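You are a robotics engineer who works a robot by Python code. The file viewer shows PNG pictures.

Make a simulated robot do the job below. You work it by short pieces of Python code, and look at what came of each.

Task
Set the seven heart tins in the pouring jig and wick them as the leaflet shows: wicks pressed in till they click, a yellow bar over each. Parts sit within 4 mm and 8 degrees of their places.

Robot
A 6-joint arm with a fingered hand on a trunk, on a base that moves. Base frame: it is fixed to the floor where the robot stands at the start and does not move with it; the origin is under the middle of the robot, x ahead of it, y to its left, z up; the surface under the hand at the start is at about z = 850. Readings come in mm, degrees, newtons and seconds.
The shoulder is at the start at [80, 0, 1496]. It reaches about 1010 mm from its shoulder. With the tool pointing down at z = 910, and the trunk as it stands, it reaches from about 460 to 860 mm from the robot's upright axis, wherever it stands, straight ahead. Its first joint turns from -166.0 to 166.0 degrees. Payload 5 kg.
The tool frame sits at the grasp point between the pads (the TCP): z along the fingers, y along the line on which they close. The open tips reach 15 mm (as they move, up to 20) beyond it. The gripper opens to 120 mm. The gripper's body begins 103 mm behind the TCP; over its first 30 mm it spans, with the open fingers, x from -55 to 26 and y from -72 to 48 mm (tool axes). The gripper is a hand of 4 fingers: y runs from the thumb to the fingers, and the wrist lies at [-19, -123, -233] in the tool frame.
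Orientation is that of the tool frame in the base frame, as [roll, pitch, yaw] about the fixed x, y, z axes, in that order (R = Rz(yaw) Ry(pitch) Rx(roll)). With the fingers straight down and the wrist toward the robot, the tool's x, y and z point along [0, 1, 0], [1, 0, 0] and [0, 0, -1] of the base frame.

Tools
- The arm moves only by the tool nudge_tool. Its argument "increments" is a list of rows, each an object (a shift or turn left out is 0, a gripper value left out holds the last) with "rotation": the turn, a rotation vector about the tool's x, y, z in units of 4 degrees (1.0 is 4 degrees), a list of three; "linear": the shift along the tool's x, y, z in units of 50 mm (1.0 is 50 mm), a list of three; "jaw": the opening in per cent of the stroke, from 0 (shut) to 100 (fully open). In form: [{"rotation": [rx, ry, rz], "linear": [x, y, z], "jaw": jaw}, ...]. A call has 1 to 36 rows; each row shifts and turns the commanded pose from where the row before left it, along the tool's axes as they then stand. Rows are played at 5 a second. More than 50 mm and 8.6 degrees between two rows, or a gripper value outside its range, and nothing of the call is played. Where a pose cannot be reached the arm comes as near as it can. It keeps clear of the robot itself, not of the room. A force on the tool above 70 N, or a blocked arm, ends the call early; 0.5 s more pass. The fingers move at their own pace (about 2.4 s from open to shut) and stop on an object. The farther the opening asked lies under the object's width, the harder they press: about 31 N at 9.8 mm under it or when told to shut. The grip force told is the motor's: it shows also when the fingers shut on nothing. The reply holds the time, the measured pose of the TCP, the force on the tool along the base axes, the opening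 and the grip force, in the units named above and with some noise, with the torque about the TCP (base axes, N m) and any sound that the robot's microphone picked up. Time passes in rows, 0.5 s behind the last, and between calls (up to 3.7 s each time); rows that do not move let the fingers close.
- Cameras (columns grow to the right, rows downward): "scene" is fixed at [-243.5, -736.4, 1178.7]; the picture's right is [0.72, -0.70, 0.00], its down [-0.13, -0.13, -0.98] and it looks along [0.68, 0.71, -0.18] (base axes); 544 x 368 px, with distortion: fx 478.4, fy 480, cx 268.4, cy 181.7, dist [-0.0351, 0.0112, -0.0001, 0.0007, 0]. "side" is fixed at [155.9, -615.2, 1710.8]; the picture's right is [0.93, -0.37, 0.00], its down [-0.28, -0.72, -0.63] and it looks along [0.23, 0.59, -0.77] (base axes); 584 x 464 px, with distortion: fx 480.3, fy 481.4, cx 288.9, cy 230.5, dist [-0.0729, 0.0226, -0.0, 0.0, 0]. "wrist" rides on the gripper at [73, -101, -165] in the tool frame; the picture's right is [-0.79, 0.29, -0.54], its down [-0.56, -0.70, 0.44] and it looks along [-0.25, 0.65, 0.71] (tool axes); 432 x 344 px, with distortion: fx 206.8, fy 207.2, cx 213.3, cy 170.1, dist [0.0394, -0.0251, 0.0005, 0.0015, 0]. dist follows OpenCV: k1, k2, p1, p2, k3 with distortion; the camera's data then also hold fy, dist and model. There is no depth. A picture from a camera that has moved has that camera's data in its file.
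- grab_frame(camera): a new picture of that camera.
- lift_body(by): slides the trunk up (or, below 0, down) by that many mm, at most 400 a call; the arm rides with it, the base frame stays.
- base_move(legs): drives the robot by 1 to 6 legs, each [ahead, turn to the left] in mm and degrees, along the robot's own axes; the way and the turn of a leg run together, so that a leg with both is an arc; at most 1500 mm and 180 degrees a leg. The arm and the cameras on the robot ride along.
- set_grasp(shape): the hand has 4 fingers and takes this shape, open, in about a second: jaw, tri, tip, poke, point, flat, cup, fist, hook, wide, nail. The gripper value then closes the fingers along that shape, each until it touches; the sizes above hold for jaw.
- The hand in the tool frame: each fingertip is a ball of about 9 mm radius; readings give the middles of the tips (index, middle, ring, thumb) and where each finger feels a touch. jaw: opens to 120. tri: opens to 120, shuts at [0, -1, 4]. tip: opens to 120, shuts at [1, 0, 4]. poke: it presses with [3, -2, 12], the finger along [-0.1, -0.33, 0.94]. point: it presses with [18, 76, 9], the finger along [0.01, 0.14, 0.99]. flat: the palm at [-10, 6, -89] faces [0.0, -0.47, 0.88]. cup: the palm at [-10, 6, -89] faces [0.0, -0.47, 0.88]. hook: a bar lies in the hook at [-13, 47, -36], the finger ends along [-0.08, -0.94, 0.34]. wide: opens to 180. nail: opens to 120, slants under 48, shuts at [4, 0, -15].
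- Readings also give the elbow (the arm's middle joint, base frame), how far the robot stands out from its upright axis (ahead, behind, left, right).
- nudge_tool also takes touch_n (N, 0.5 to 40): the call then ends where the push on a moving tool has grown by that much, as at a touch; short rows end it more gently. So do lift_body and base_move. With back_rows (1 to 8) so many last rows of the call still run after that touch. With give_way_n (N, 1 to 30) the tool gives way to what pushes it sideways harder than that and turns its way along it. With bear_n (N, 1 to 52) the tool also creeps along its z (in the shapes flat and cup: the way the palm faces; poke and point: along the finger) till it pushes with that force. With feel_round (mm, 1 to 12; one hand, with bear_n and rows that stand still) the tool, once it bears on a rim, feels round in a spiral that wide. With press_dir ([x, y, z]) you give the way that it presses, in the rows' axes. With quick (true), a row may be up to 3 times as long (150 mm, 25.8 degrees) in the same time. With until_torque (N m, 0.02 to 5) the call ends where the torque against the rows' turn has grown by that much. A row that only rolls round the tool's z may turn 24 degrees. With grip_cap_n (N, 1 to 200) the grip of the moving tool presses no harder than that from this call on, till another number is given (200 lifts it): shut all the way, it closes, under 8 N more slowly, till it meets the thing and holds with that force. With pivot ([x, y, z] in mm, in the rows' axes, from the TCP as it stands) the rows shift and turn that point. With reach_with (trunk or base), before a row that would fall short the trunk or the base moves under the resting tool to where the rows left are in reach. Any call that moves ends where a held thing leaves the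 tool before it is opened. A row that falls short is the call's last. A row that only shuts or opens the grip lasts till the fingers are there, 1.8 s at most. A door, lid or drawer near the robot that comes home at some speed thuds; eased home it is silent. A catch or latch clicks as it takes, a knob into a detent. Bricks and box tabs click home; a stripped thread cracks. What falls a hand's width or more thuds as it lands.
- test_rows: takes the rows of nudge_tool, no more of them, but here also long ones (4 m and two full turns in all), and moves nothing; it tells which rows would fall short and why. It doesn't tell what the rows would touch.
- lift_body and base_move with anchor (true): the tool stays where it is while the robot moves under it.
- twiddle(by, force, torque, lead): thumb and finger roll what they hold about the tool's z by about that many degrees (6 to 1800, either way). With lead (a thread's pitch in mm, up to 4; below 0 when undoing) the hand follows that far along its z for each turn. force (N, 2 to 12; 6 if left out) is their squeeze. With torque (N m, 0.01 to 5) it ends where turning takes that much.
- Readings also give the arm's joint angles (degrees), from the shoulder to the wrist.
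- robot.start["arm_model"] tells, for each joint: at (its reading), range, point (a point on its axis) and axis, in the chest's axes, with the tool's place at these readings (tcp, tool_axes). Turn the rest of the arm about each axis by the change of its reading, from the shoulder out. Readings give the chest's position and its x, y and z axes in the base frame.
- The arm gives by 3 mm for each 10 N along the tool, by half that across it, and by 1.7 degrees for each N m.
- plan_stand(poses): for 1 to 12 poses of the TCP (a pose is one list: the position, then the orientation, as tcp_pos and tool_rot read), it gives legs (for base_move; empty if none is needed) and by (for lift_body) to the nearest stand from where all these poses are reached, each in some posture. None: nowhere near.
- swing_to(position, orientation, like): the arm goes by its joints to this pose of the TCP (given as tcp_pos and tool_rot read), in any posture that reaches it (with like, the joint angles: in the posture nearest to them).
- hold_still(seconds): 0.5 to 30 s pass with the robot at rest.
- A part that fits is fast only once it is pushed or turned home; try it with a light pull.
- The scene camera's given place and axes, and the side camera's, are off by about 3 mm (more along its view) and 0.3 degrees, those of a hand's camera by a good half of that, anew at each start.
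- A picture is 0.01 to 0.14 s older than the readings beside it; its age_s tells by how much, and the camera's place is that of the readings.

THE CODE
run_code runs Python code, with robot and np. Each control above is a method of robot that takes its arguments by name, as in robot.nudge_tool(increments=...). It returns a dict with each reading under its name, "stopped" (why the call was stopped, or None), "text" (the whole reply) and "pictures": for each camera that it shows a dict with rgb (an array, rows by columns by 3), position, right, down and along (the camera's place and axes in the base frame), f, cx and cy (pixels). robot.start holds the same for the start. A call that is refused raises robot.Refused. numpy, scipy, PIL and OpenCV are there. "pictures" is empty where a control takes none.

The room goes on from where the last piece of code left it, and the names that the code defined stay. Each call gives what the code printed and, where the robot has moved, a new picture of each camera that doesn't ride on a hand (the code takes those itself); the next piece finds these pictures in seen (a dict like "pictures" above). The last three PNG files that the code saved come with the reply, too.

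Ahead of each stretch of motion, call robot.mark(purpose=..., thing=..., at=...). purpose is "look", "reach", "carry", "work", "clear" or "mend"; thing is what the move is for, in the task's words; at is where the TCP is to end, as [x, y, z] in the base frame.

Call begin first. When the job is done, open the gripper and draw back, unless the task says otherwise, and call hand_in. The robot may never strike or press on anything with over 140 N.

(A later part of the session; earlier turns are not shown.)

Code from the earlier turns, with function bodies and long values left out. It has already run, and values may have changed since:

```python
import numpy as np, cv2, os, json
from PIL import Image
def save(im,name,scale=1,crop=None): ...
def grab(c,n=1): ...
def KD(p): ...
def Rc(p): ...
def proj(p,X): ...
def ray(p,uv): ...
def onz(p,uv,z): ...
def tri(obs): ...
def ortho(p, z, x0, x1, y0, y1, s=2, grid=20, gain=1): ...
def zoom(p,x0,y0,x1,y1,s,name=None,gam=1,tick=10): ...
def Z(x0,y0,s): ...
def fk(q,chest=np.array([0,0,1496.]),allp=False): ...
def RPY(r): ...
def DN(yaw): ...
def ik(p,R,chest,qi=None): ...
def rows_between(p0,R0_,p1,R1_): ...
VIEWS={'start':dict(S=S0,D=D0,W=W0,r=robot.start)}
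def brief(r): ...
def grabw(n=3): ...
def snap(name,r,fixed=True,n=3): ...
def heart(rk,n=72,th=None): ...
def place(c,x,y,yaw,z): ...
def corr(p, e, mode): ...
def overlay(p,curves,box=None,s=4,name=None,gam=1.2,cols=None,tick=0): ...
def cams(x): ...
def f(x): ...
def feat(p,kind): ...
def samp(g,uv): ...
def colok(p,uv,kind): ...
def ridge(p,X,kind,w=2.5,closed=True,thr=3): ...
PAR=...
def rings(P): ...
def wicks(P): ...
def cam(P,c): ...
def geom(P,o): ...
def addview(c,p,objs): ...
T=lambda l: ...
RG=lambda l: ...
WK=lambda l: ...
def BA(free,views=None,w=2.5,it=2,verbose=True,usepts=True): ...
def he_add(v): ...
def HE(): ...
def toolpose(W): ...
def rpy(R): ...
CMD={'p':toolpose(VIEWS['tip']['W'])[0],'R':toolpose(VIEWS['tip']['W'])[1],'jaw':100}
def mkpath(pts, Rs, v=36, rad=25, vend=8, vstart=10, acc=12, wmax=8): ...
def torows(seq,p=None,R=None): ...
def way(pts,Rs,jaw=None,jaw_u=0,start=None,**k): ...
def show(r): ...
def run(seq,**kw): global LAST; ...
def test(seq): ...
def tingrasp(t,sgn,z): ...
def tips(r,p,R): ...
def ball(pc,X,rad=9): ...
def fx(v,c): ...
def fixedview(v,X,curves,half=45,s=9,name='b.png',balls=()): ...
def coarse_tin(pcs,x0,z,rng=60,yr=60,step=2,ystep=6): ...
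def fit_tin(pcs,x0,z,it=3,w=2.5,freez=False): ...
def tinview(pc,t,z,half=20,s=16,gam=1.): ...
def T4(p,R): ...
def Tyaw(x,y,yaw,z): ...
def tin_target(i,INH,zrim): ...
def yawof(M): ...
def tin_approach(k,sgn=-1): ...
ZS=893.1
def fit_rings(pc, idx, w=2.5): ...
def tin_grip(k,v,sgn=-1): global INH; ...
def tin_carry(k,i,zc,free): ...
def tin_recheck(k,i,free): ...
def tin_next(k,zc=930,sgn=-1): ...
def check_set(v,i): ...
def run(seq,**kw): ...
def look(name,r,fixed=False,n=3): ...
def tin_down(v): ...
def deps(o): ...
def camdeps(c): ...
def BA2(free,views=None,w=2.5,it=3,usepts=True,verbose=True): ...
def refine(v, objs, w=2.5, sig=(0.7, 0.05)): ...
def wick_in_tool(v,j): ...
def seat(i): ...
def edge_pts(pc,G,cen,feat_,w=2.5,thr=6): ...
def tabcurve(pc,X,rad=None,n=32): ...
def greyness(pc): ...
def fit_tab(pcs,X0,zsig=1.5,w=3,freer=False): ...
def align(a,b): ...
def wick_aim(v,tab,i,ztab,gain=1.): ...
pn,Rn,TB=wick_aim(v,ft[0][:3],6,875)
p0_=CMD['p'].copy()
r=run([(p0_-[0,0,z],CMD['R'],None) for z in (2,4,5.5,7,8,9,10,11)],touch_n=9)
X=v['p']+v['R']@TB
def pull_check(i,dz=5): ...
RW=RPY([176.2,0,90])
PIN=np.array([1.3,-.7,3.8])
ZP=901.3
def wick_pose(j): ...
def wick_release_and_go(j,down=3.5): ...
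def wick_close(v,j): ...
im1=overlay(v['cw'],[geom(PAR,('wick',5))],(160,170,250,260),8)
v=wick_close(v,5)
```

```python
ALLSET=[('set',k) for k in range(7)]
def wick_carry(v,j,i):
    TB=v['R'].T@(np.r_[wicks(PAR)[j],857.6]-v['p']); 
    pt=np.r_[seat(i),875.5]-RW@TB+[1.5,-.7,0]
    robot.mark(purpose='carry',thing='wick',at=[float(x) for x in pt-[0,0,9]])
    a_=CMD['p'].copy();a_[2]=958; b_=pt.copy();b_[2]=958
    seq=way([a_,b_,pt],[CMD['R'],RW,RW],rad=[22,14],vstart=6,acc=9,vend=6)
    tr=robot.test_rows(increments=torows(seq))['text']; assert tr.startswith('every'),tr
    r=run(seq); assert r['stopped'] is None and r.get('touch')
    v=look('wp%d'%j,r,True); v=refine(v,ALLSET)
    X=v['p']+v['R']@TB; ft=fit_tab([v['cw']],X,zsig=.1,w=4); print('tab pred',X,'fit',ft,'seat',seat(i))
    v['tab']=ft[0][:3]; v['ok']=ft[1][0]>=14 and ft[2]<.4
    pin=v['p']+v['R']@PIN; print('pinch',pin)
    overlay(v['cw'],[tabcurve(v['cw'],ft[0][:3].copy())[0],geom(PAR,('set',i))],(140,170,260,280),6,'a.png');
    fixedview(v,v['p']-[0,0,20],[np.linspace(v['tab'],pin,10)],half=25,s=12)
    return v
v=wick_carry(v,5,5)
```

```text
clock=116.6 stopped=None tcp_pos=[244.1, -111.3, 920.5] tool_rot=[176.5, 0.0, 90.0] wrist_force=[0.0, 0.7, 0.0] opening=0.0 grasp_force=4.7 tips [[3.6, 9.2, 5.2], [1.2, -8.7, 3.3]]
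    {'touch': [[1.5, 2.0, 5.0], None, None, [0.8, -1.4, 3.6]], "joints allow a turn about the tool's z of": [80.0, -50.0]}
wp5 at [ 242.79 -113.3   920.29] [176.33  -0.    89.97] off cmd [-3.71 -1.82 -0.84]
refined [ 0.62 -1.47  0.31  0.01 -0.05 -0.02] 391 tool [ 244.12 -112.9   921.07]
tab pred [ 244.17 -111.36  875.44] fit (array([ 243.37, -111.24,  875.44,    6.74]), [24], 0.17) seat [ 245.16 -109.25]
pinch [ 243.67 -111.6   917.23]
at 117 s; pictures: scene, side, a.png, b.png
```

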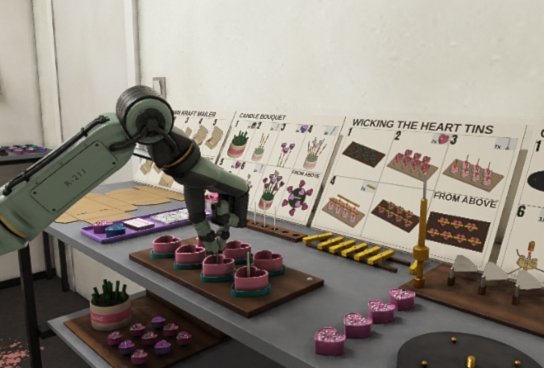

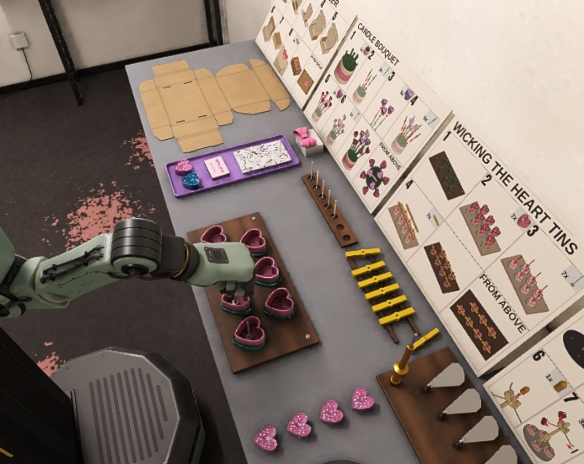

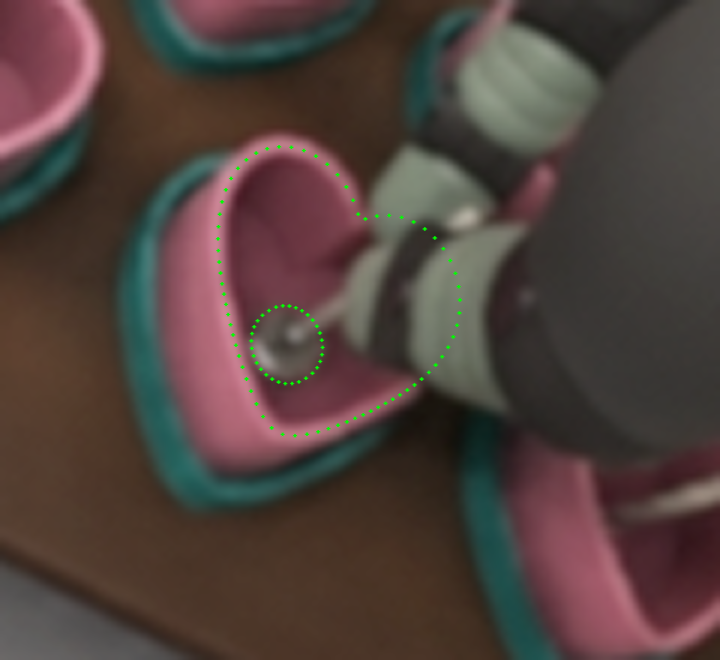

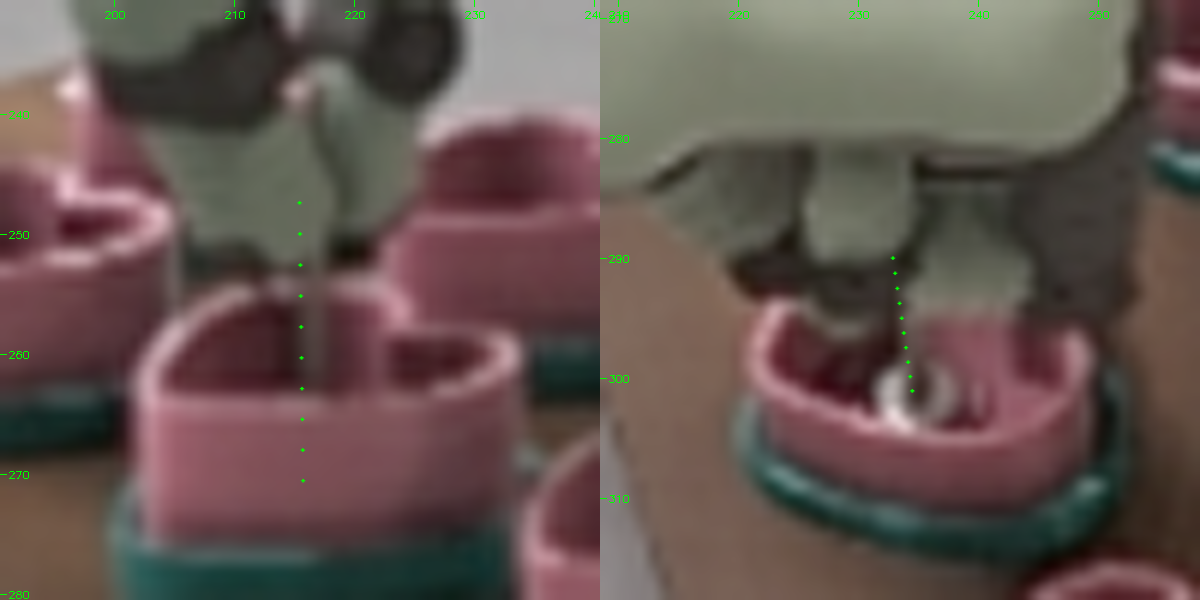

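```python
MEANOFF=np.array([-1.4,.5,0])
def predicted_drift(v,rho=.55): return (1-rho)*(MEANOFF-(v['p']-CMD['p']))*[1,1,0]
def wick_press(v,j,i):
    tab=v['tab']; f2=fit_tab([v['cw'],fx(v,'D')],tab,zsig=1.,w=2); print('with side',f2)
    if f2[1][1]>=12 and f2[2]<.25 and np.linalg.norm(f2[0][:3]-tab)<2.5: tab=f2[0][:3]
    pin=v['p']+v['R']@PIN; tilt=np.degrees(np.arctan2(np.linalg.norm((tab-pin)[:2]),pin[2]-tab[2])); print('tilt',tilt)
    assert v['ok']
    if tilt>2.5: pn,Rn,_=wick_aim(v,tab,i,tab[2])
    else: pn,Rn=CMD['p']+np.r_[seat(i)-tab[:2],0],CMD['R']
    pn=pn-predicted_drift(v); print('corr',pn-CMD['p']); dz=tab[2]-867.3
    robot.mark(purpose='work',thing='wick',at=[float(x) for x in pn-[0,0,dz]])
    r=run([(pn-[0,0,z],Rn,None) for z in (1,dz-4,dz-2,dz-.5,dz+.7,dz+1.9,dz+3,dz+4)],touch_n=9)
    if r['stopped']:
        w_=look('wd',r); CMD['p'][2]=w_['p'][2]-.5
    return r
r=wick_press(v,5,5)
assert r.get('heard')
v,f3=pull_check(5,5.5)
fixedview(v,v['p']-[0,0,20],[geom(PAR,('set',5))],half=25,s=12)
```

```text
with side (array([ 244.04, -111.74,  874.08,    6.75]), [24, 24], 0.14)
tilt 0.5277635320059908
corr [0.69 1.62 0.  ]
clock=118.7 stopped=None tcp_pos=[245.8, -110.2, 913.3] tool_rot=[176.2, 0.1, 90.0] wrist_force=[-0.8, 0.6, 6.0] opening=0.0 grasp_force=4.9 tips [[3.1, 7.5, 4.7], [0.9, -9.1, 3.1]]
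    {'touch': [[1.0, 1.6, 4.7], None, None, [1.7, -1.8, 4.4]], "joints allow a turn about the tool's z of": [90.0, -50.0], 'heard': 'snap'}
clock=119.5 stopped=None tcp_pos=[244.2, -109.2, 914.9] tool_rot=[176.4, 0.2, 90.0] wrist_force=[-0.2, -0.3, -0.5] opening=0.0 grasp_force=4.9 tips [[3.5, 8.7, 4.8], [0.9, -9.1, 3.1]]
    {'touch': [[0.7, 1.8, 4.8], None, None, [1.4, -0.8, 3.7]], "joints allow a turn about the tool's z of": [80.0, -50.0]}
pull5 at [ 244.06 -108.98  916.21] [176.4   -0.01  90.01] off cmd [-3.12  0.87  0.36]
refined [ 0.46  0.29  1.62 -0.02 -0.02 -0.  ] 334 tool [ 245.04 -109.88  915.19]
rim after pull (array([ 245.67, -108.91,   -0.06,  894.54]), 111, 0.14) [ 244.56 -109.24   -0.89]
at 120 s; pictures: scene, side, b.png
```

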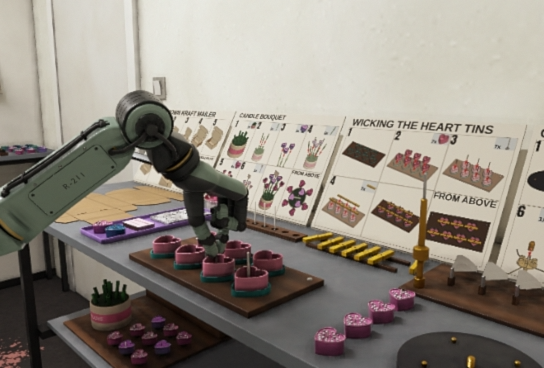

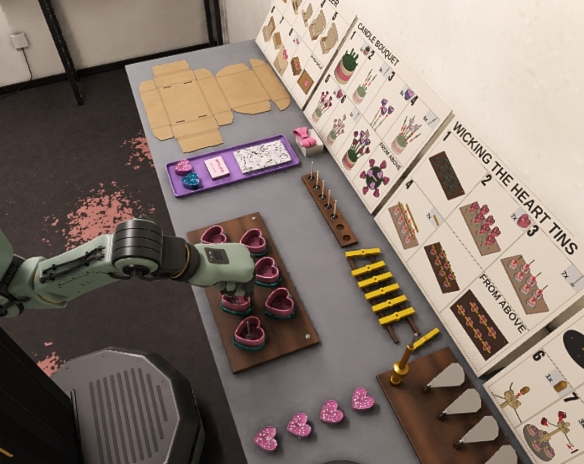

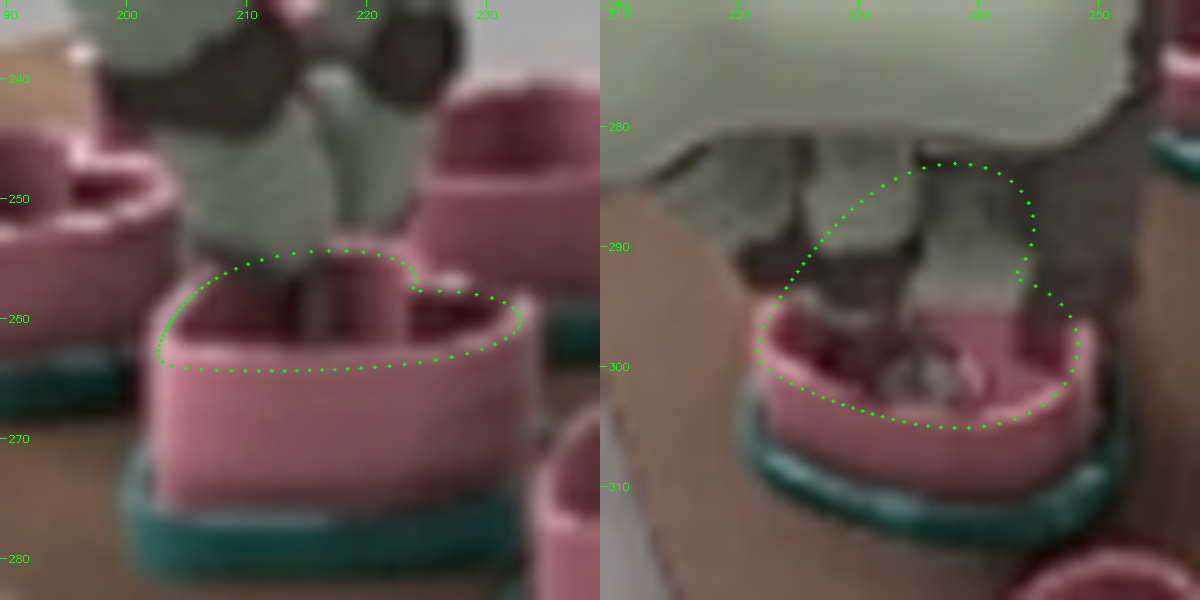

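```python
PIN=np.array([1.6,-.6,3.8])
def wick_close(v,j):
    X=np.r_[wicks(PAR)[j],(v['p']+v['R']@PIN)[2]]; d_=X-(v['p']+v['R']@PIN); print('off',d_); assert np.linalg.norm(d_)<4
    gc=CMD['p']+d_*[1,1,0]-predicted_drift(v,.65)
    r=run([(gc,CMD['R'],10),(gc,CMD['R'],0)],grip_cap_n=5)
    v=look('wc%d'%j,r,True); v=refine(v,WK(range(max(0,j-4),j+1)))
    print('wick in tool',v['R'].T@(np.r_[wicks(PAR)[j],ZP]-v['p']))
    assert r.get('touch') and r['touch'][0] and r['touch'][3]
    return v
def wick_pose(j): return np.r_[wicks(PAR)[j],ZP+.5]-RW@PIN-MEANOFF,RW
def wick_cycle(j,i,prev,down):
    global v,f3
    v=wick_release_and_go(j,down); check_set(v,prev)
    v=wick_close(v,j)
    v=wick_carry(v,j,i)
    r=wick_press(v,j,i); assert r.get('heard')
    v,f3=pull_check(i,5.5)
    fixedview(v,v['p']-[0,0,20],[geom(PAR,('set',i))],half=25,s=12,name='c.png')
    assert f3[0][3]-ZS>.8
    return f3[0][3]-ZS+.7
dn=wick_cycle(4,4,5,2.2)
```

```text
clock=121.6 stopped=None tcp_pos=[244.4, -110.0, 914.8] tool_rot=[176.4, 0.2, 90.0] wrist_force=[0.3, -0.3, -0.3] opening=21.1 grasp_force=0.0 tips [[3.0, 18.2, 4.7], [-0.2, -19.1, 3.4]]
    {'mean force': [-0.38, 0.08, 0.03], "joints allow a turn about the tool's z of": [80.0, -50.0]}
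clock=124.9 stopped=None tcp_pos=[528.9, 29.6, 904.8] tool_rot=[176.4, 0.2, 90.0] wrist_force=[0.2, 0.8, -1.0] opening=21.1 grasp_force=0.1 tips [[3.0, 18.2, 4.7], [-0.2, -19.1, 3.4]]
    {"joints allow a turn about the tool's z of": [120.0, -110.0]}
w4 at [527.86  28.89 904.94] [176.49   0.08  89.96] off cmd [-3.78 -2.04 -0.69]
refined [-0.46 -1.11  0.42  0.02 -0.    0.01] 50 tool [528.83  29.82 904.96]
set 5 (array([ 245.92, -109.25,   -0.74,  893.14]), 142, 0.07) [ 245.53 -109.63    0.02]
off [1.42 1.61 0.  ]
clock=126.3 stopped=None tcp_pos=[529.3, 30.6, 904.4] tool_rot=[176.4, 0.2, 90.0] wrist_force=[0.1, -0.2, -0.8] opening=0.1 grasp_force=5.0 tips [[3.6, 4.0, 4.7], [0.3, -12.9, 4.5]]
    {'touch': [[2.2, -2.4, 5.3], None, None, [1.5, -5.2, 4.1]], "joints allow a turn about the tool's z of": [120.0, -100.0]}
wc4 at [531.46  29.56 904.83] [176.37   0.12  89.89] off cmd [-1.1  -2.43 -0.8 ]
refined [-1.36  0.3  -1.35  0.   -0.04 -0.01] 49 tool [529.95  30.9  904.76]
wick in tool [ 2.13 -0.28  3.45]
clock=129.6 stopped=None tcp_pos=[244.5, -29.3, 923.6] tool_rot=[176.4, 0.2, 90.0] wrist_force=[0.4, 0.5, -0.3] opening=0.1 grasp_force=5.0 tips [[3.2, 3.2, 3.8], [0.3, -12.9, 4.5]]
    {'touch': [[2.0, -3.4, 4.2], None, None, [2.5, -6.2, 3.8]], "joints allow a turn about the tool's z of": [70.0, -60.0]}
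wp4 at [244.71 -29.89 923.02] [176.41   0.1   90.03] off cmd [-1.58  0.31  0.36]
refined [ 0.69 -0.5  -0.01  0.01 -0.03  0.02] 316 tool [245.2  -30.06 923.6 ]
tab pred [245.11 -27.9  876.44] fit (array([243.2 , -28.45, 876.44,   6.89]), [25], 0.19) seat [244.87 -27.29]
pinch [244.84 -28.46 919.77]
with side (array([243.41, -28.53, 875.83,   6.71]), [25, 25], 0.22)
tilt 1.8630911057394954
corr [1.6  1.08 0.  ]
clock=131.7 stopped=None tcp_pos=[245.5, -29.1, 913.6] tool_rot=[176.3, 0.1, 89.9] wrist_force=[0.6, 1.6, 6.3] opening=0.1 grasp_force=4.7 tips [[3.2, 3.2, 3.8], [0.3, -12.9, 4.5]]
    {'touch': [[2.0, -2.6, 4.4], None, None, [2.3, -6.0, 4.1]], "joints allow a turn about the tool's z of": [70.0, -60.0], 'heard': 'snap'}
clock=132.3 stopped=None tcp_pos=[245.9, -30.7, 914.9] tool_rot=[176.5, 0.1, 90.0] wrist_force=[-0.5, 0.2, 1.0] opening=0.1 grasp_force=5.1 tips [[3.2, 3.2, 3.8], [0.3, -12.9, 4.5]]
    {'touch': [[1.4, -3.2, 4.4], None, None, [2.5, -6.2, 3.6]], "joints allow a turn about the tool's z of": [70.0, -60.0]}
pull4 at [245.43 -29.02 915.68] [176.43   0.11  89.99] off cmd [-2.46  0.11  0.06]
refined [-0.27  0.56  1.49 -0.01 -0.03  0.03] 254 tool [245.95 -29.41 914.17]
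rim after pull (array([243.79, -27.5 ,  -0.29, 893.12]), 109, 0.13) [244.27 -27.3    0.5 ]
Traceback (most recent call last):
  File "code47", line 22, in <module>
    dn=wick_cycle(4,4,5,2.2)
  File "code47", line 20, in wick_cycle
    assert f3[0][3]-ZS>.8
           ^^^^^^^^^^^^^^
AssertionError
at 132 s; pictures: scene, side, a.png, b.png, c.png
```

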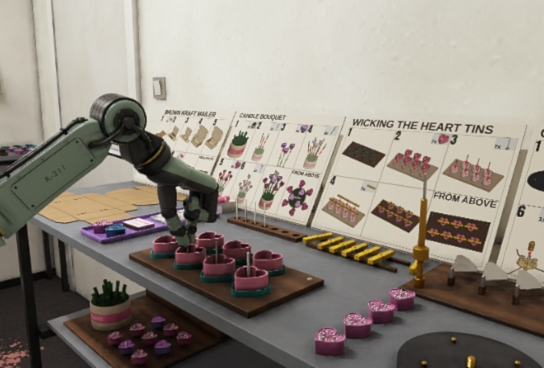

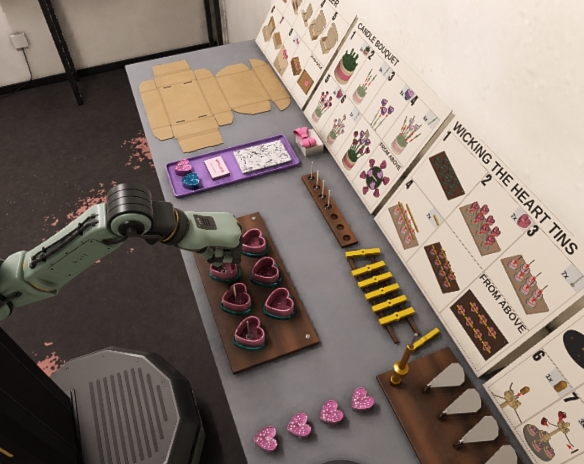

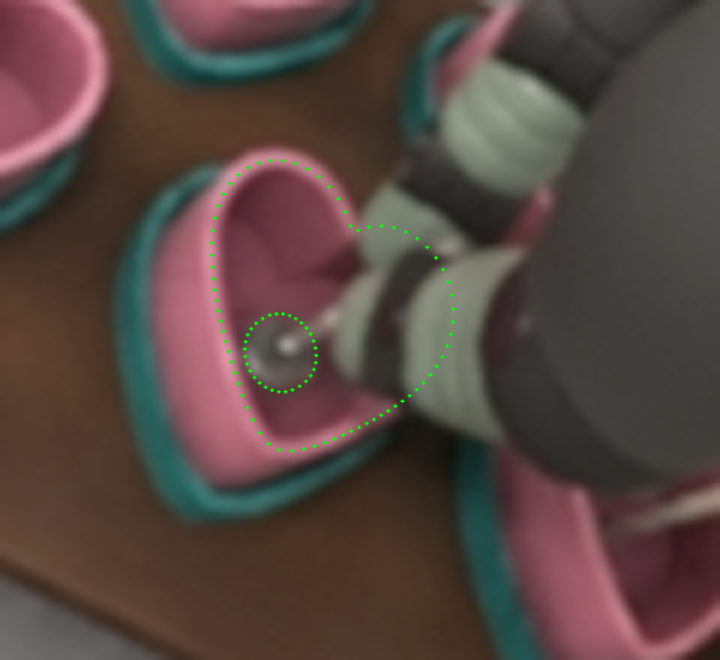

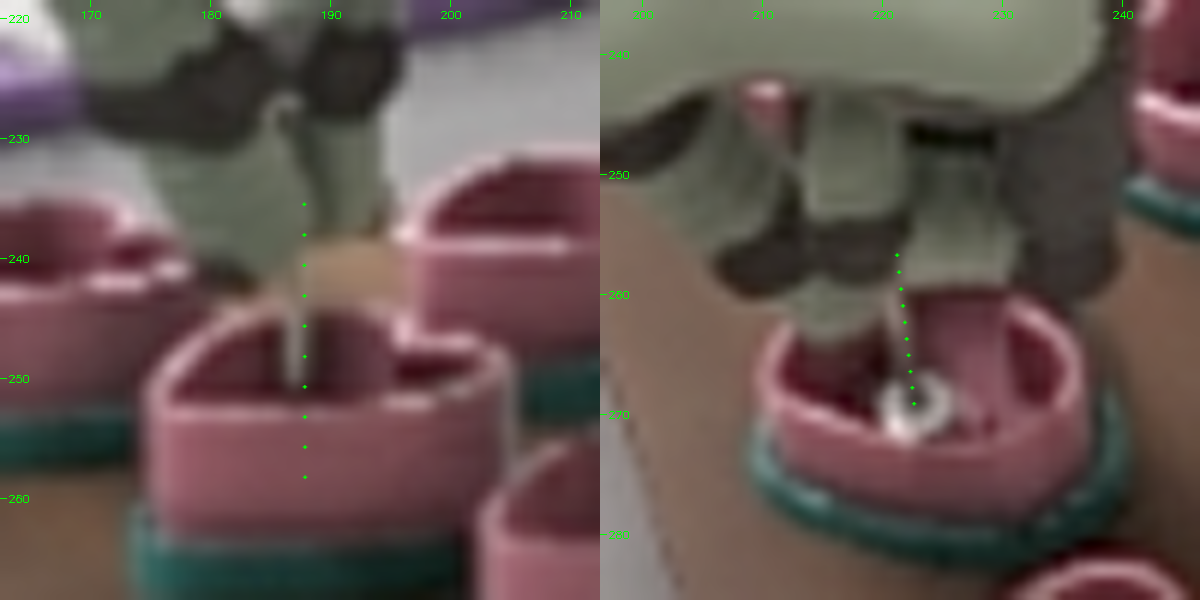

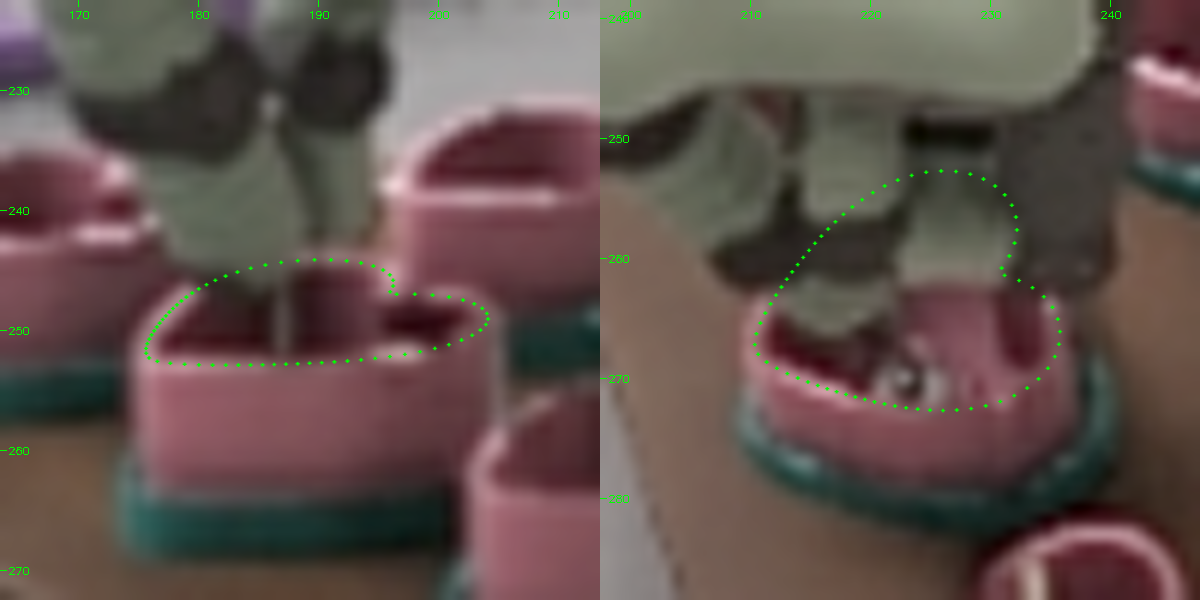

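```python
v,f3=pull_check(4,3)
fixedview(v,v['p']-[0,0,20],[geom(PAR,('set',4))],half=25,s=12,name='c.png')
```

```text
clock=133.0 stopped=None tcp_pos=[245.2, -29.6, 917.6] tool_rot=[176.5, 0.1, 90.0] wrist_force=[-0.6, 0.2, 0.8] opening=0.1 grasp_force=5.0 tips [[3.2, 3.2, 3.8], [0.3, -12.9, 4.5]]
    {'touch': [[2.4, -3.5, 3.5], None, None, [1.5, -6.2, 3.8]], "joints allow a turn about the tool's z of": [70.0, -60.0]}
pull4 at [245.09 -28.82 918.39] [176.39   0.14  89.94] off cmd [-2.8   0.31 -0.23]
refined [-0.19 -0.24  1.28  0.01 -0.04  0.01] 256 tool [246.09 -28.72 917.48]
rim after pull (array([242.98, -26.81,  -0.4 , 895.94]), 108, 0.15) [244.27 -27.3    0.5 ]
at 133 s; pictures: scene, side, c.png
```

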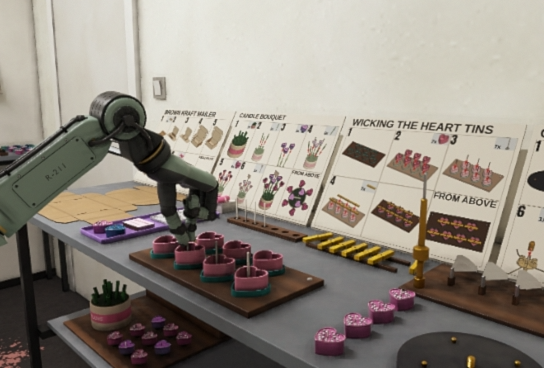

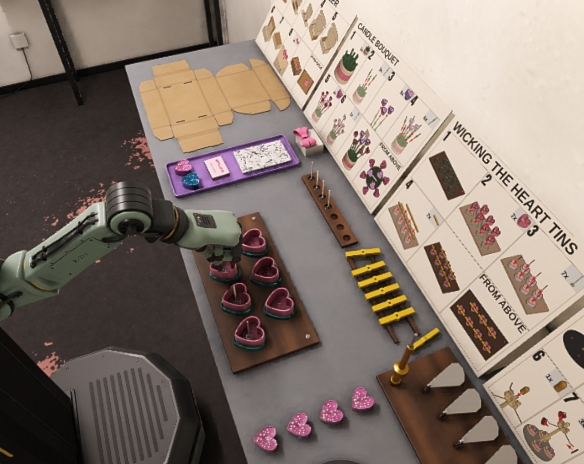

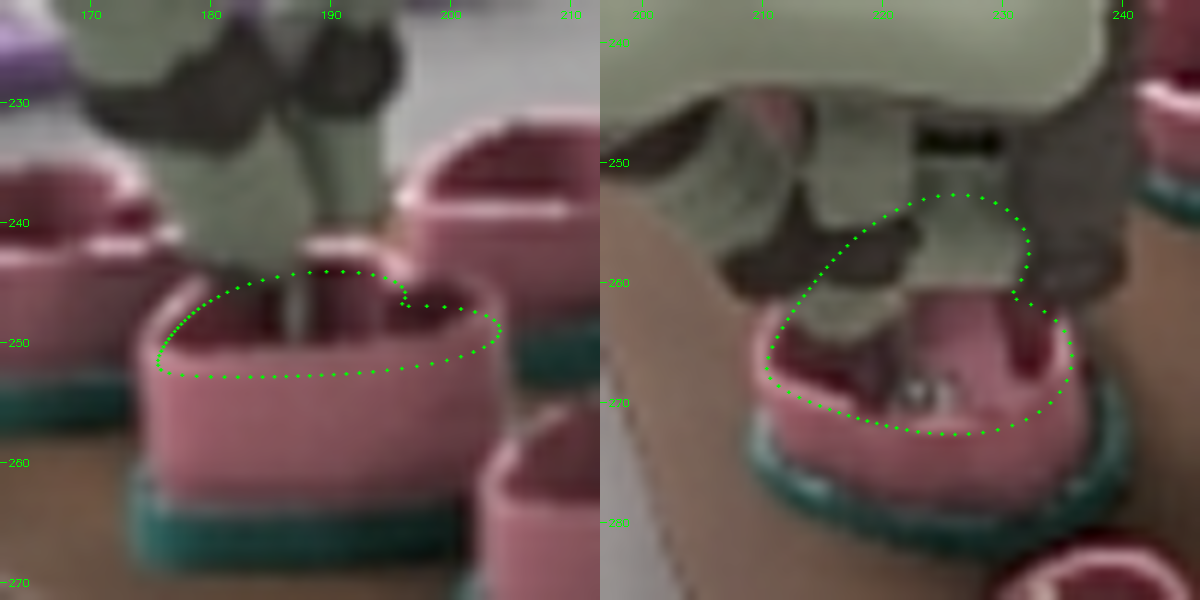

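```python
PIN0=np.array([1.6,-1.0,3.8]); PIN=PIN0.copy(); MEANOFF=np.array([-1.8,.1,0])
def wick_cycle(j,i,prev,down):
    global v,f3,PIN
    PIN=PIN0.copy()
    v=wick_release_and_go(j,down); check_set(v,prev); VIEWS['after%d'%prev]=v
    v=wick_close(v,j); t1=np.mean([LAST['touch'][0],LAST['touch'][3]],0)
    v=wick_carry(v,j,i); t2=np.mean([LAST['touch'][0],LAST['touch'][3]],0); PIN=(t1+t2)/2; PIN[2]=3.8; print('PIN',PIN)
    r=wick_press(v,j,i); assert r.get('heard')
    v,f3=pull_check(i,7)
    fixedview(v,v['p']-[0,0,20],[geom(PAR,('set',i))],half=25,s=12,name='c.png')
    assert f3[0][3]-ZS>.8
    return f3[0][3]-ZS+.7
dn=wick_cycle(3,3,4,3.4)
```

```text
clock=135.1 stopped=None tcp_pos=[245.4, -27.8, 915.0] tool_rot=[176.5, 0.1, 90.0] wrist_force=[-0.2, -0.6, -0.6] opening=21.2 grasp_force=0.1 tips [[1.0, 19.0, 5.6], [0.7, -21.1, 2.9]]
    {'mean force': [0.09, 0.05, 0.11], "joints allow a turn about the tool's z of": [70.0, -60.0]}
clock=138.0 stopped=None tcp_pos=[528.9, 68.0, 906.6] tool_rot=[176.5, 0.1, 90.0] wrist_force=[0.1, 0.9, -0.2] opening=20.0 grasp_force=0.1 tips [[1.0, 19.0, 5.6], [-0.1, -20.2, 3.1]]
    {"joints allow a turn about the tool's z of": [110.0, -110.0]}
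w3 at [530.16  66.14 905.11] [176.37   0.02  89.9 ] off cmd [-2.21  0.84 -0.54]
refined [-1.09 -0.04 -0.88 -0.   -0.02  0.  ] 40 tool [529.26  67.3  905.07]
set 4 (array([244.04, -27.82,   0.16, 893.24]), 135, 0.09) [245.5  -27.7    0.02]
off [ 1.31 -1.9   0.  ]
clock=139.9 stopped=None tcp_pos=[531.3, 64.9, 905.3] tool_rot=[176.5, 0.1, 90.0] wrist_force=[0.2, 0.9, 0.5] opening=0.0 grasp_force=5.2 tips [[3.6, 6.9, 4.6], [-0.3, -9.5, 4.2]]
    {'touch': [[0.5, 0.6, 5.2], None, None, [0.2, -2.3, 5.0]], "joints allow a turn about the tool's z of": [110.0, -110.0]}
wc3 at [530.78  65.06 906.07] [176.37   0.08  89.99] off cmd [-2.43  1.    0.41]
refined [-0.53 -0.4  -0.15  0.01 -0.01  0.  ] 36 tool [530.83  65.8  906.06]
wick in tool [ 1.21 -1.31  4.68]
clock=143.1 stopped=None tcp_pos=[247.3, 51.5, 922.9] tool_rot=[176.5, 0.1, 90.0] wrist_force=[1.0, 0.2, 0.2] opening=0.0 grasp_force=5.4 tips [[3.6, 6.9, 4.6], [-0.3, -9.5, 4.2]]
    {'touch': [[0.5, 1.3, 4.9], None, None, [0.5, -2.2, 4.4]], "joints allow a turn about the tool's z of": [60.0, -70.0]}
wp3 at [247.56  51.73 923.59] [176.42   0.09  89.99] off cmd [-0.57  0.27 -0.37]
refined [ 0.3  -0.08  0.48  0.   -0.02  0.02] 333 tool [248.    51.49 923.42]
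tab pred [246.95  52.7  874.96] fit (array([246.53,  52.09, 874.96,   6.83]), [25], 0.18) seat [245.77  53.42]
pinch [247.24  53.09 919.56]
PIN [ 0.42 -0.65  3.8 ]
with side (array([246.62,  52.  , 874.74,   6.85]), [25, 26], 0.16)
tilt 1.2408143223779633
corr [-0.1   1.39  0.  ]
clock=144.9 stopped=None tcp_pos=[245.0, 54.5, 914.9] tool_rot=[176.3, 0.1, 90.0] wrist_force=[0.2, 0.9, 4.6] opening=0.0 grasp_force=5.0 tips [[3.6, 6.9, 4.6], [-0.3, -9.5, 4.2]]
    {'touch': [[1.7, 0.9, 5.3], None, None, [0.1, -2.1, 4.1]], "joints allow a turn about the tool's z of": [60.0, -80.0], 'heard': 'snap'}
clock=145.7 stopped=None tcp_pos=[245.9, 53.3, 919.3] tool_rot=[176.4, 0.2, 89.9] wrist_force=[0.2, 0.7, 0.1] opening=0.0 grasp_force=5.2 tips [[3.6, 6.9, 4.6], [-0.3, -9.5, 4.2]]
    {'touch': [[1.5, 1.3, 4.7], None, None, [0.0, -1.9, 4.1]], "joints allow a turn about the tool's z of": [60.0, -70.0]}
pull3 at [245.57  53.38 920.23] [176.38  -0.01  89.97] off cmd [-2.46  0.54  0.71]
refined [ 0.36  0.54  1.05 -0.01 -0.03  0.01] 260 tool [245.96  52.59 919.39]
rim after pull (array([245.33,  53.05,   1.01, 896.73]), 102, 0.14) [245.17  53.41   0.73]
at 146 s; pictures: scene, side, a.png, b.png, c.png
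```

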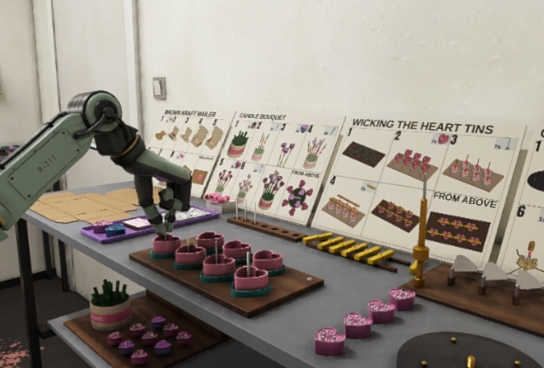

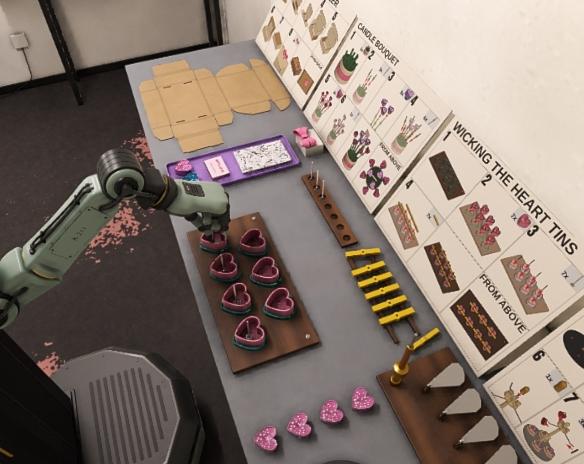

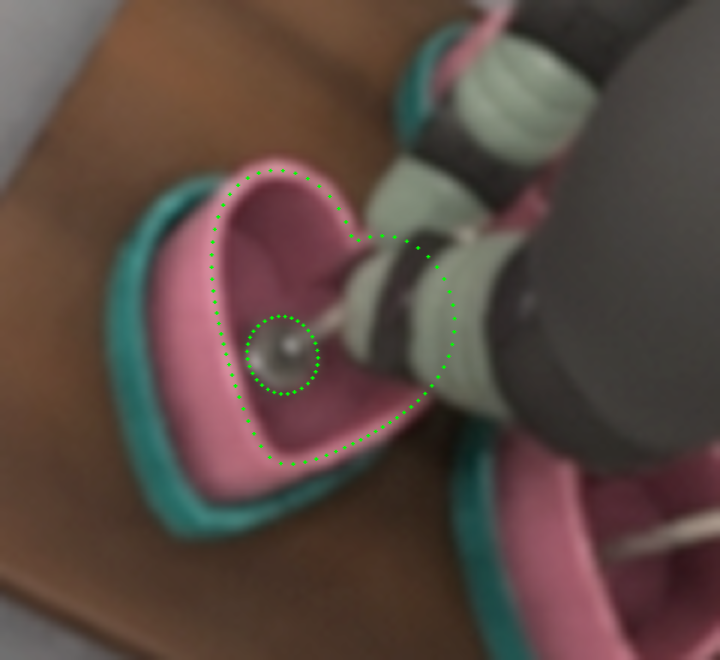

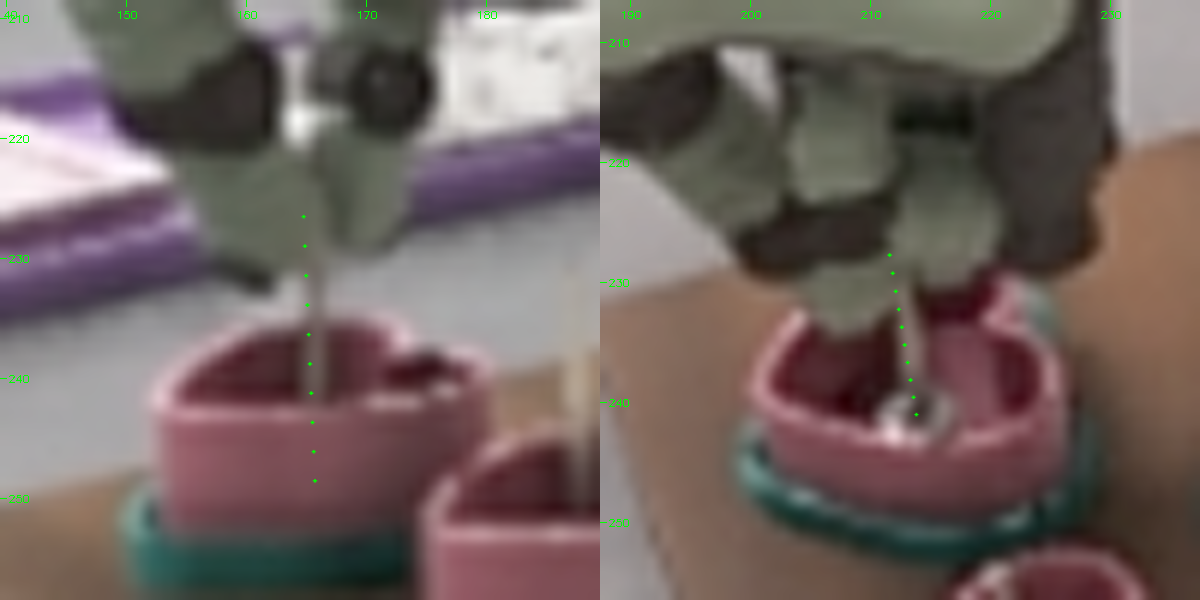

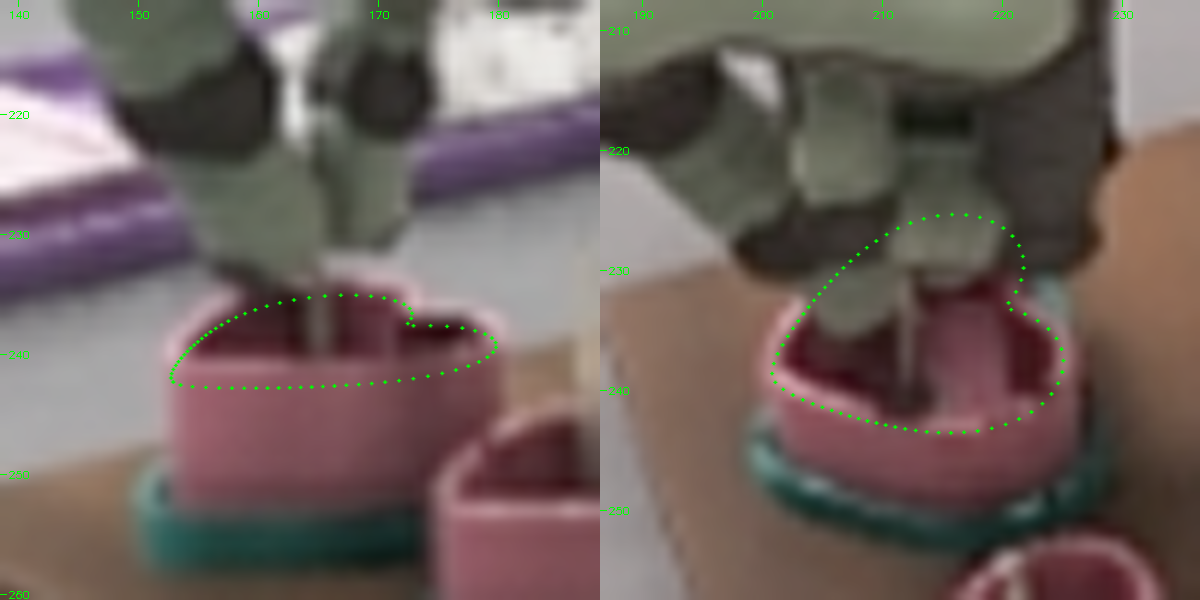

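```python
PIN0=np.array([1.8,-1.0,3.8])
dn=wick_cycle(2,2,3,dn)
print('-----')
dn=wick_cycle(1,1,2,dn)
```

```text
clock=147.7 stopped=None tcp_pos=[245.6, 55.0, 916.4] tool_rot=[176.4, 0.2, 89.9] wrist_force=[-0.4, -0.1, -0.1] opening=22.7 grasp_force=0.0 tips [[1.2, 20.1, 4.9], [-0.1, -20.8, 4.1]]
    {'mean force': [0.26, -0.12, 0.3], "joints allow a turn about the tool's z of": [60.0, -80.0]}
clock=150.8 stopped=None tcp_pos=[529.2, 98.2, 906.0] tool_rot=[176.4, 0.2, 89.9] wrist_force=[-0.7, -0.7, 0.8] opening=22.0 grasp_force=0.2 tips [[1.6, 18.7, 6.1], [-0.1, -20.8, 4.1]]
    {"joints allow a turn about the tool's z of": [110.0, -110.0]}
w2 at [530.77  97.45 904.95] [176.37   0.08  90.07] off cmd [-1.53 -1.61 -0.7 ]
refined [ 0.05  0.2  -0.1  -0.    0.   -0.  ] 30 tool [530.57  97.32 904.95]
set 3 (array([244.75,  53.78,   2.25, 893.17]), 128, 0.1) [245.47  54.23   0.02]
off [-0.06  1.85  0.  ]
clock=152.3 stopped=None tcp_pos=[530.2, 101.0, 905.4] tool_rot=[176.4, 0.2, 89.9] wrist_force=[0.9, 1.2, -0.2] opening=0.0 grasp_force=4.7 tips [[3.1, 8.6, 5.1], [0.1, -8.6, 3.3]]
    {'touch': [[1.0, 2.0, 3.6], None, None, [1.0, -1.4, 3.8]], "joints allow a turn about the tool's z of": [110.0, -110.0]}
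wc2 at [530.5   99.18 904.87] [176.45   0.19  89.87] off cmd [-1.76 -1.09 -0.79]
refined [-0.52 -0.07 -0.38 -0.   -0.01  0.  ] 25 tool [530.14  99.75 904.85]
wick in tool [ 1.23 -0.61  3.51]
clock=155.9 stopped=None tcp_pos=[323.2, -152.0, 922.2] tool_rot=[176.4, 0.2, 89.9] wrist_force=[0.2, 0.5, 0.5] opening=0.0 grasp_force=3.5 tips [[2.2, 8.2, 5.2], [0.1, -9.0, 3.9]]
    {'touch': [[1.3, 1.5, 4.5], None, None, [0.7, -1.0, 3.9]], "joints allow a turn about the tool's z of": [90.0, -60.0]}
wp2 at [ 323.92 -151.43  921.48] [176.39   0.1   89.99] off cmd [-0.23  1.86 -1.26]
refined [ 0.22  0.14 -0.46  0.01  0.    0.02] 355 tool [ 323.6  -151.53  921.85]
tab pred [ 323.27 -150.24  874.61] fit (array([ 324.01, -150.86,  874.61,    7.01]), [23], 0.07) seat [ 322.46 -151.22]
pinch [ 322.84 -149.74  918.  ]
PIN [1.   0.28 3.8 ]
with side (array([ 323.97, -150.86,  874.62,    7.01]), [23, 25], 0.09)
tilt 0.457145103129033
corr [-0.95  0.38  0.  ]
clock=158.0 stopped=None tcp_pos=[321.4, -152.3, 913.6] tool_rot=[176.4, 0.2, 89.9] wrist_force=[-1.1, 0.3, 2.7] opening=0.9 grasp_force=5.4 tips [[3.0, 8.9, 4.6], [1.1, -9.1, 2.5]]
    {'touch': [[0.3, 2.1, 4.3], None, None, [1.1, -1.2, 4.5]], "joints allow a turn about the tool's z of": [90.0, -60.0], 'heard': 'snap'}
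clock=158.9 stopped=None tcp_pos=[322.1, -151.9, 918.7] tool_rot=[176.4, 0.2, 89.9] wrist_force=[-0.2, 0.2, 0.1] opening=0.0 grasp_force=2.9 tips [[2.3, 9.1, 5.4], [1.1, -9.1, 2.5]]
    {'touch': [[0.8, 2.8, 4.3], None, None, [-0.1, -1.2, 4.9]], "joints allow a turn about the tool's z of": [90.0, -60.0]}
pull2 at [ 322.12 -152.75  918.33] [176.39   0.14  89.92] off cmd [-1.08  0.16 -0.1 ]
refined [-0.46 -0.05 -0.03  0.04 -0.02 -0.  ] 303 tool [ 322.12 -152.22  918.12]
rim after pull (array([ 323.32, -151.93,    0.6 ,  897.28]), 103, 0.12) [ 321.86 -151.22   -0.06]
-----
clock=161.0 stopped=None tcp_pos=[321.4, -153.2, 913.7] tool_rot=[176.4, 0.2, 89.9] wrist_force=[-0.8, 0.8, -0.1] opening=18.5 grasp_force=0.1 tips [[1.4, 18.5, 4.9], [0.5, -19.8, 4.6]]
    {'mean force': [-0.09, -0.2, 0.27], "joints allow a turn about the tool's z of": [90.0, -60.0]}
clock=164.5 stopped=None tcp_pos=[531.0, 134.4, 902.3] tool_rot=[176.4, 0.2, 89.9] wrist_force=[0.5, -0.5, 0.2] opening=18.6 grasp_force=0.1 tips [[1.4, 18.5, 4.9], [0.5, -19.8, 4.6]]
    {"joints allow a turn about the tool's z of": [100.0, -100.0]}
w1 at [531.34 133.29 903.63] [176.37   0.14  89.98] off cmd [-0.89  0.26 -2.03]
refined [-0.31 -0.16 -0.14  0.   -0.01  0.  ] 20 tool [531.27 133.68 903.62]
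set 2 (array([ 322.7 , -151.16,    0.18,  893.28]), 143, 0.09) [ 322.39 -150.57    0.02]
off [-0.83 -0.54  0.  ]
clock=166.2 stopped=None tcp_pos=[529.9, 134.1, 903.9] tool_rot=[176.4, 0.2, 89.9] wrist_force=[-0.4, 0.0, 0.3] opening=1.7 grasp_force=4.4 tips [[3.2, 8.1, 4.9], [-0.3, -9.9, 3.2]]
    {'touch': [[1.4, 0.6, 4.0], None, None, [1.1, -2.3, 3.8]], "joints allow a turn about the tool's z of": [100.0, -110.0]}
wc1 at [531.6  133.61 903.62] [176.29   0.14  89.94] off cmd [-0.09  0.92 -2.04]
refined [ 0.21  0.14  0.08 -0.    0.   -0.  ] 16 tool [531.62 133.34 903.62]
wick in tool [ 1.6  -2.08  2.19]
clock=169.7 stopped=None tcp_pos=[322.0, -71.2, 920.6] tool_rot=[176.4, 0.2, 89.9] wrist_force=[-0.9, -0.1, -0.1] opening=0.2 grasp_force=5.3 tips [[3.2, 8.1, 4.9], [0.1, -9.9, 4.1]]
    {'touch': [[0.7, 1.4, 5.5], None, None, [0.5, -2.3, 5.1]], "joints allow a turn about the tool's z of": [80.0, -70.0]}
wp1 at [323.53 -70.2  921.02] [176.45   0.09  90.02] off cmd [-1.5   0.86 -0.5 ]
refined [ 0.48  0.54  0.01 -0.01 -0.01  0.02] 358 tool [323.26 -70.85 920.99]
tab pred [321.18 -69.19 874.97] fit (array([321.64, -70.53, 874.97,   6.77]), [24], 0.21) seat [321.67 -68.64]
pinch [322.49 -69.06 917.13]
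PIN [ 0.93 -0.65  3.8 ]
with side (array([321.91, -70.83, 874.28,   6.82]), [24, 25], 0.17)
tilt 1.7253204484556388
corr [-0.23  2.23  0.  ]
clock=171.6 stopped=None tcp_pos=[323.5, -68.3, 911.4] tool_rot=[176.2, 0.2, 90.0] wrist_force=[-0.2, 0.3, 5.0] opening=0.2 grasp_force=5.5 tips [[3.9, 6.8, 5.0], [0.1, -9.9, 4.1]]
    {'touch': [[1.4, 0.6, 4.9], None, None, [0.1, -1.9, 4.6]], "joints allow a turn about the tool's z of": [80.0, -70.0], 'heard': 'snap'}
clock=172.5 stopped=None tcp_pos=[323.6, -69.1, 917.5] tool_rot=[176.4, 0.1, 90.0] wrist_force=[-0.3, -0.7, -0.3] opening=0.2 grasp_force=3.1 tips [[3.5, 8.6, 6.4], [0.3, -9.4, 3.9]]
    {'touch': [[0.8, 0.6, 5.4], None, None, [1.6, -1.7, 4.4]], "joints allow a turn about the tool's z of": [80.0, -70.0]}
pull1 at [323.75 -68.9  915.59] [176.43   0.09  89.92] off cmd [-1.05 -0.07 -1.95]
refined [ 1.1  -0.43 -0.9   0.02 -0.01 -0.01] 303 tool [323.73 -69.24 917.02]
rim after pull (array([323.57, -68.59,   0.21, 896.96]), 97, 0.16) [321.07 -68.65   0.7 ]
at 173 s; pictures: scene, side, a.png, b.png, c.png
```

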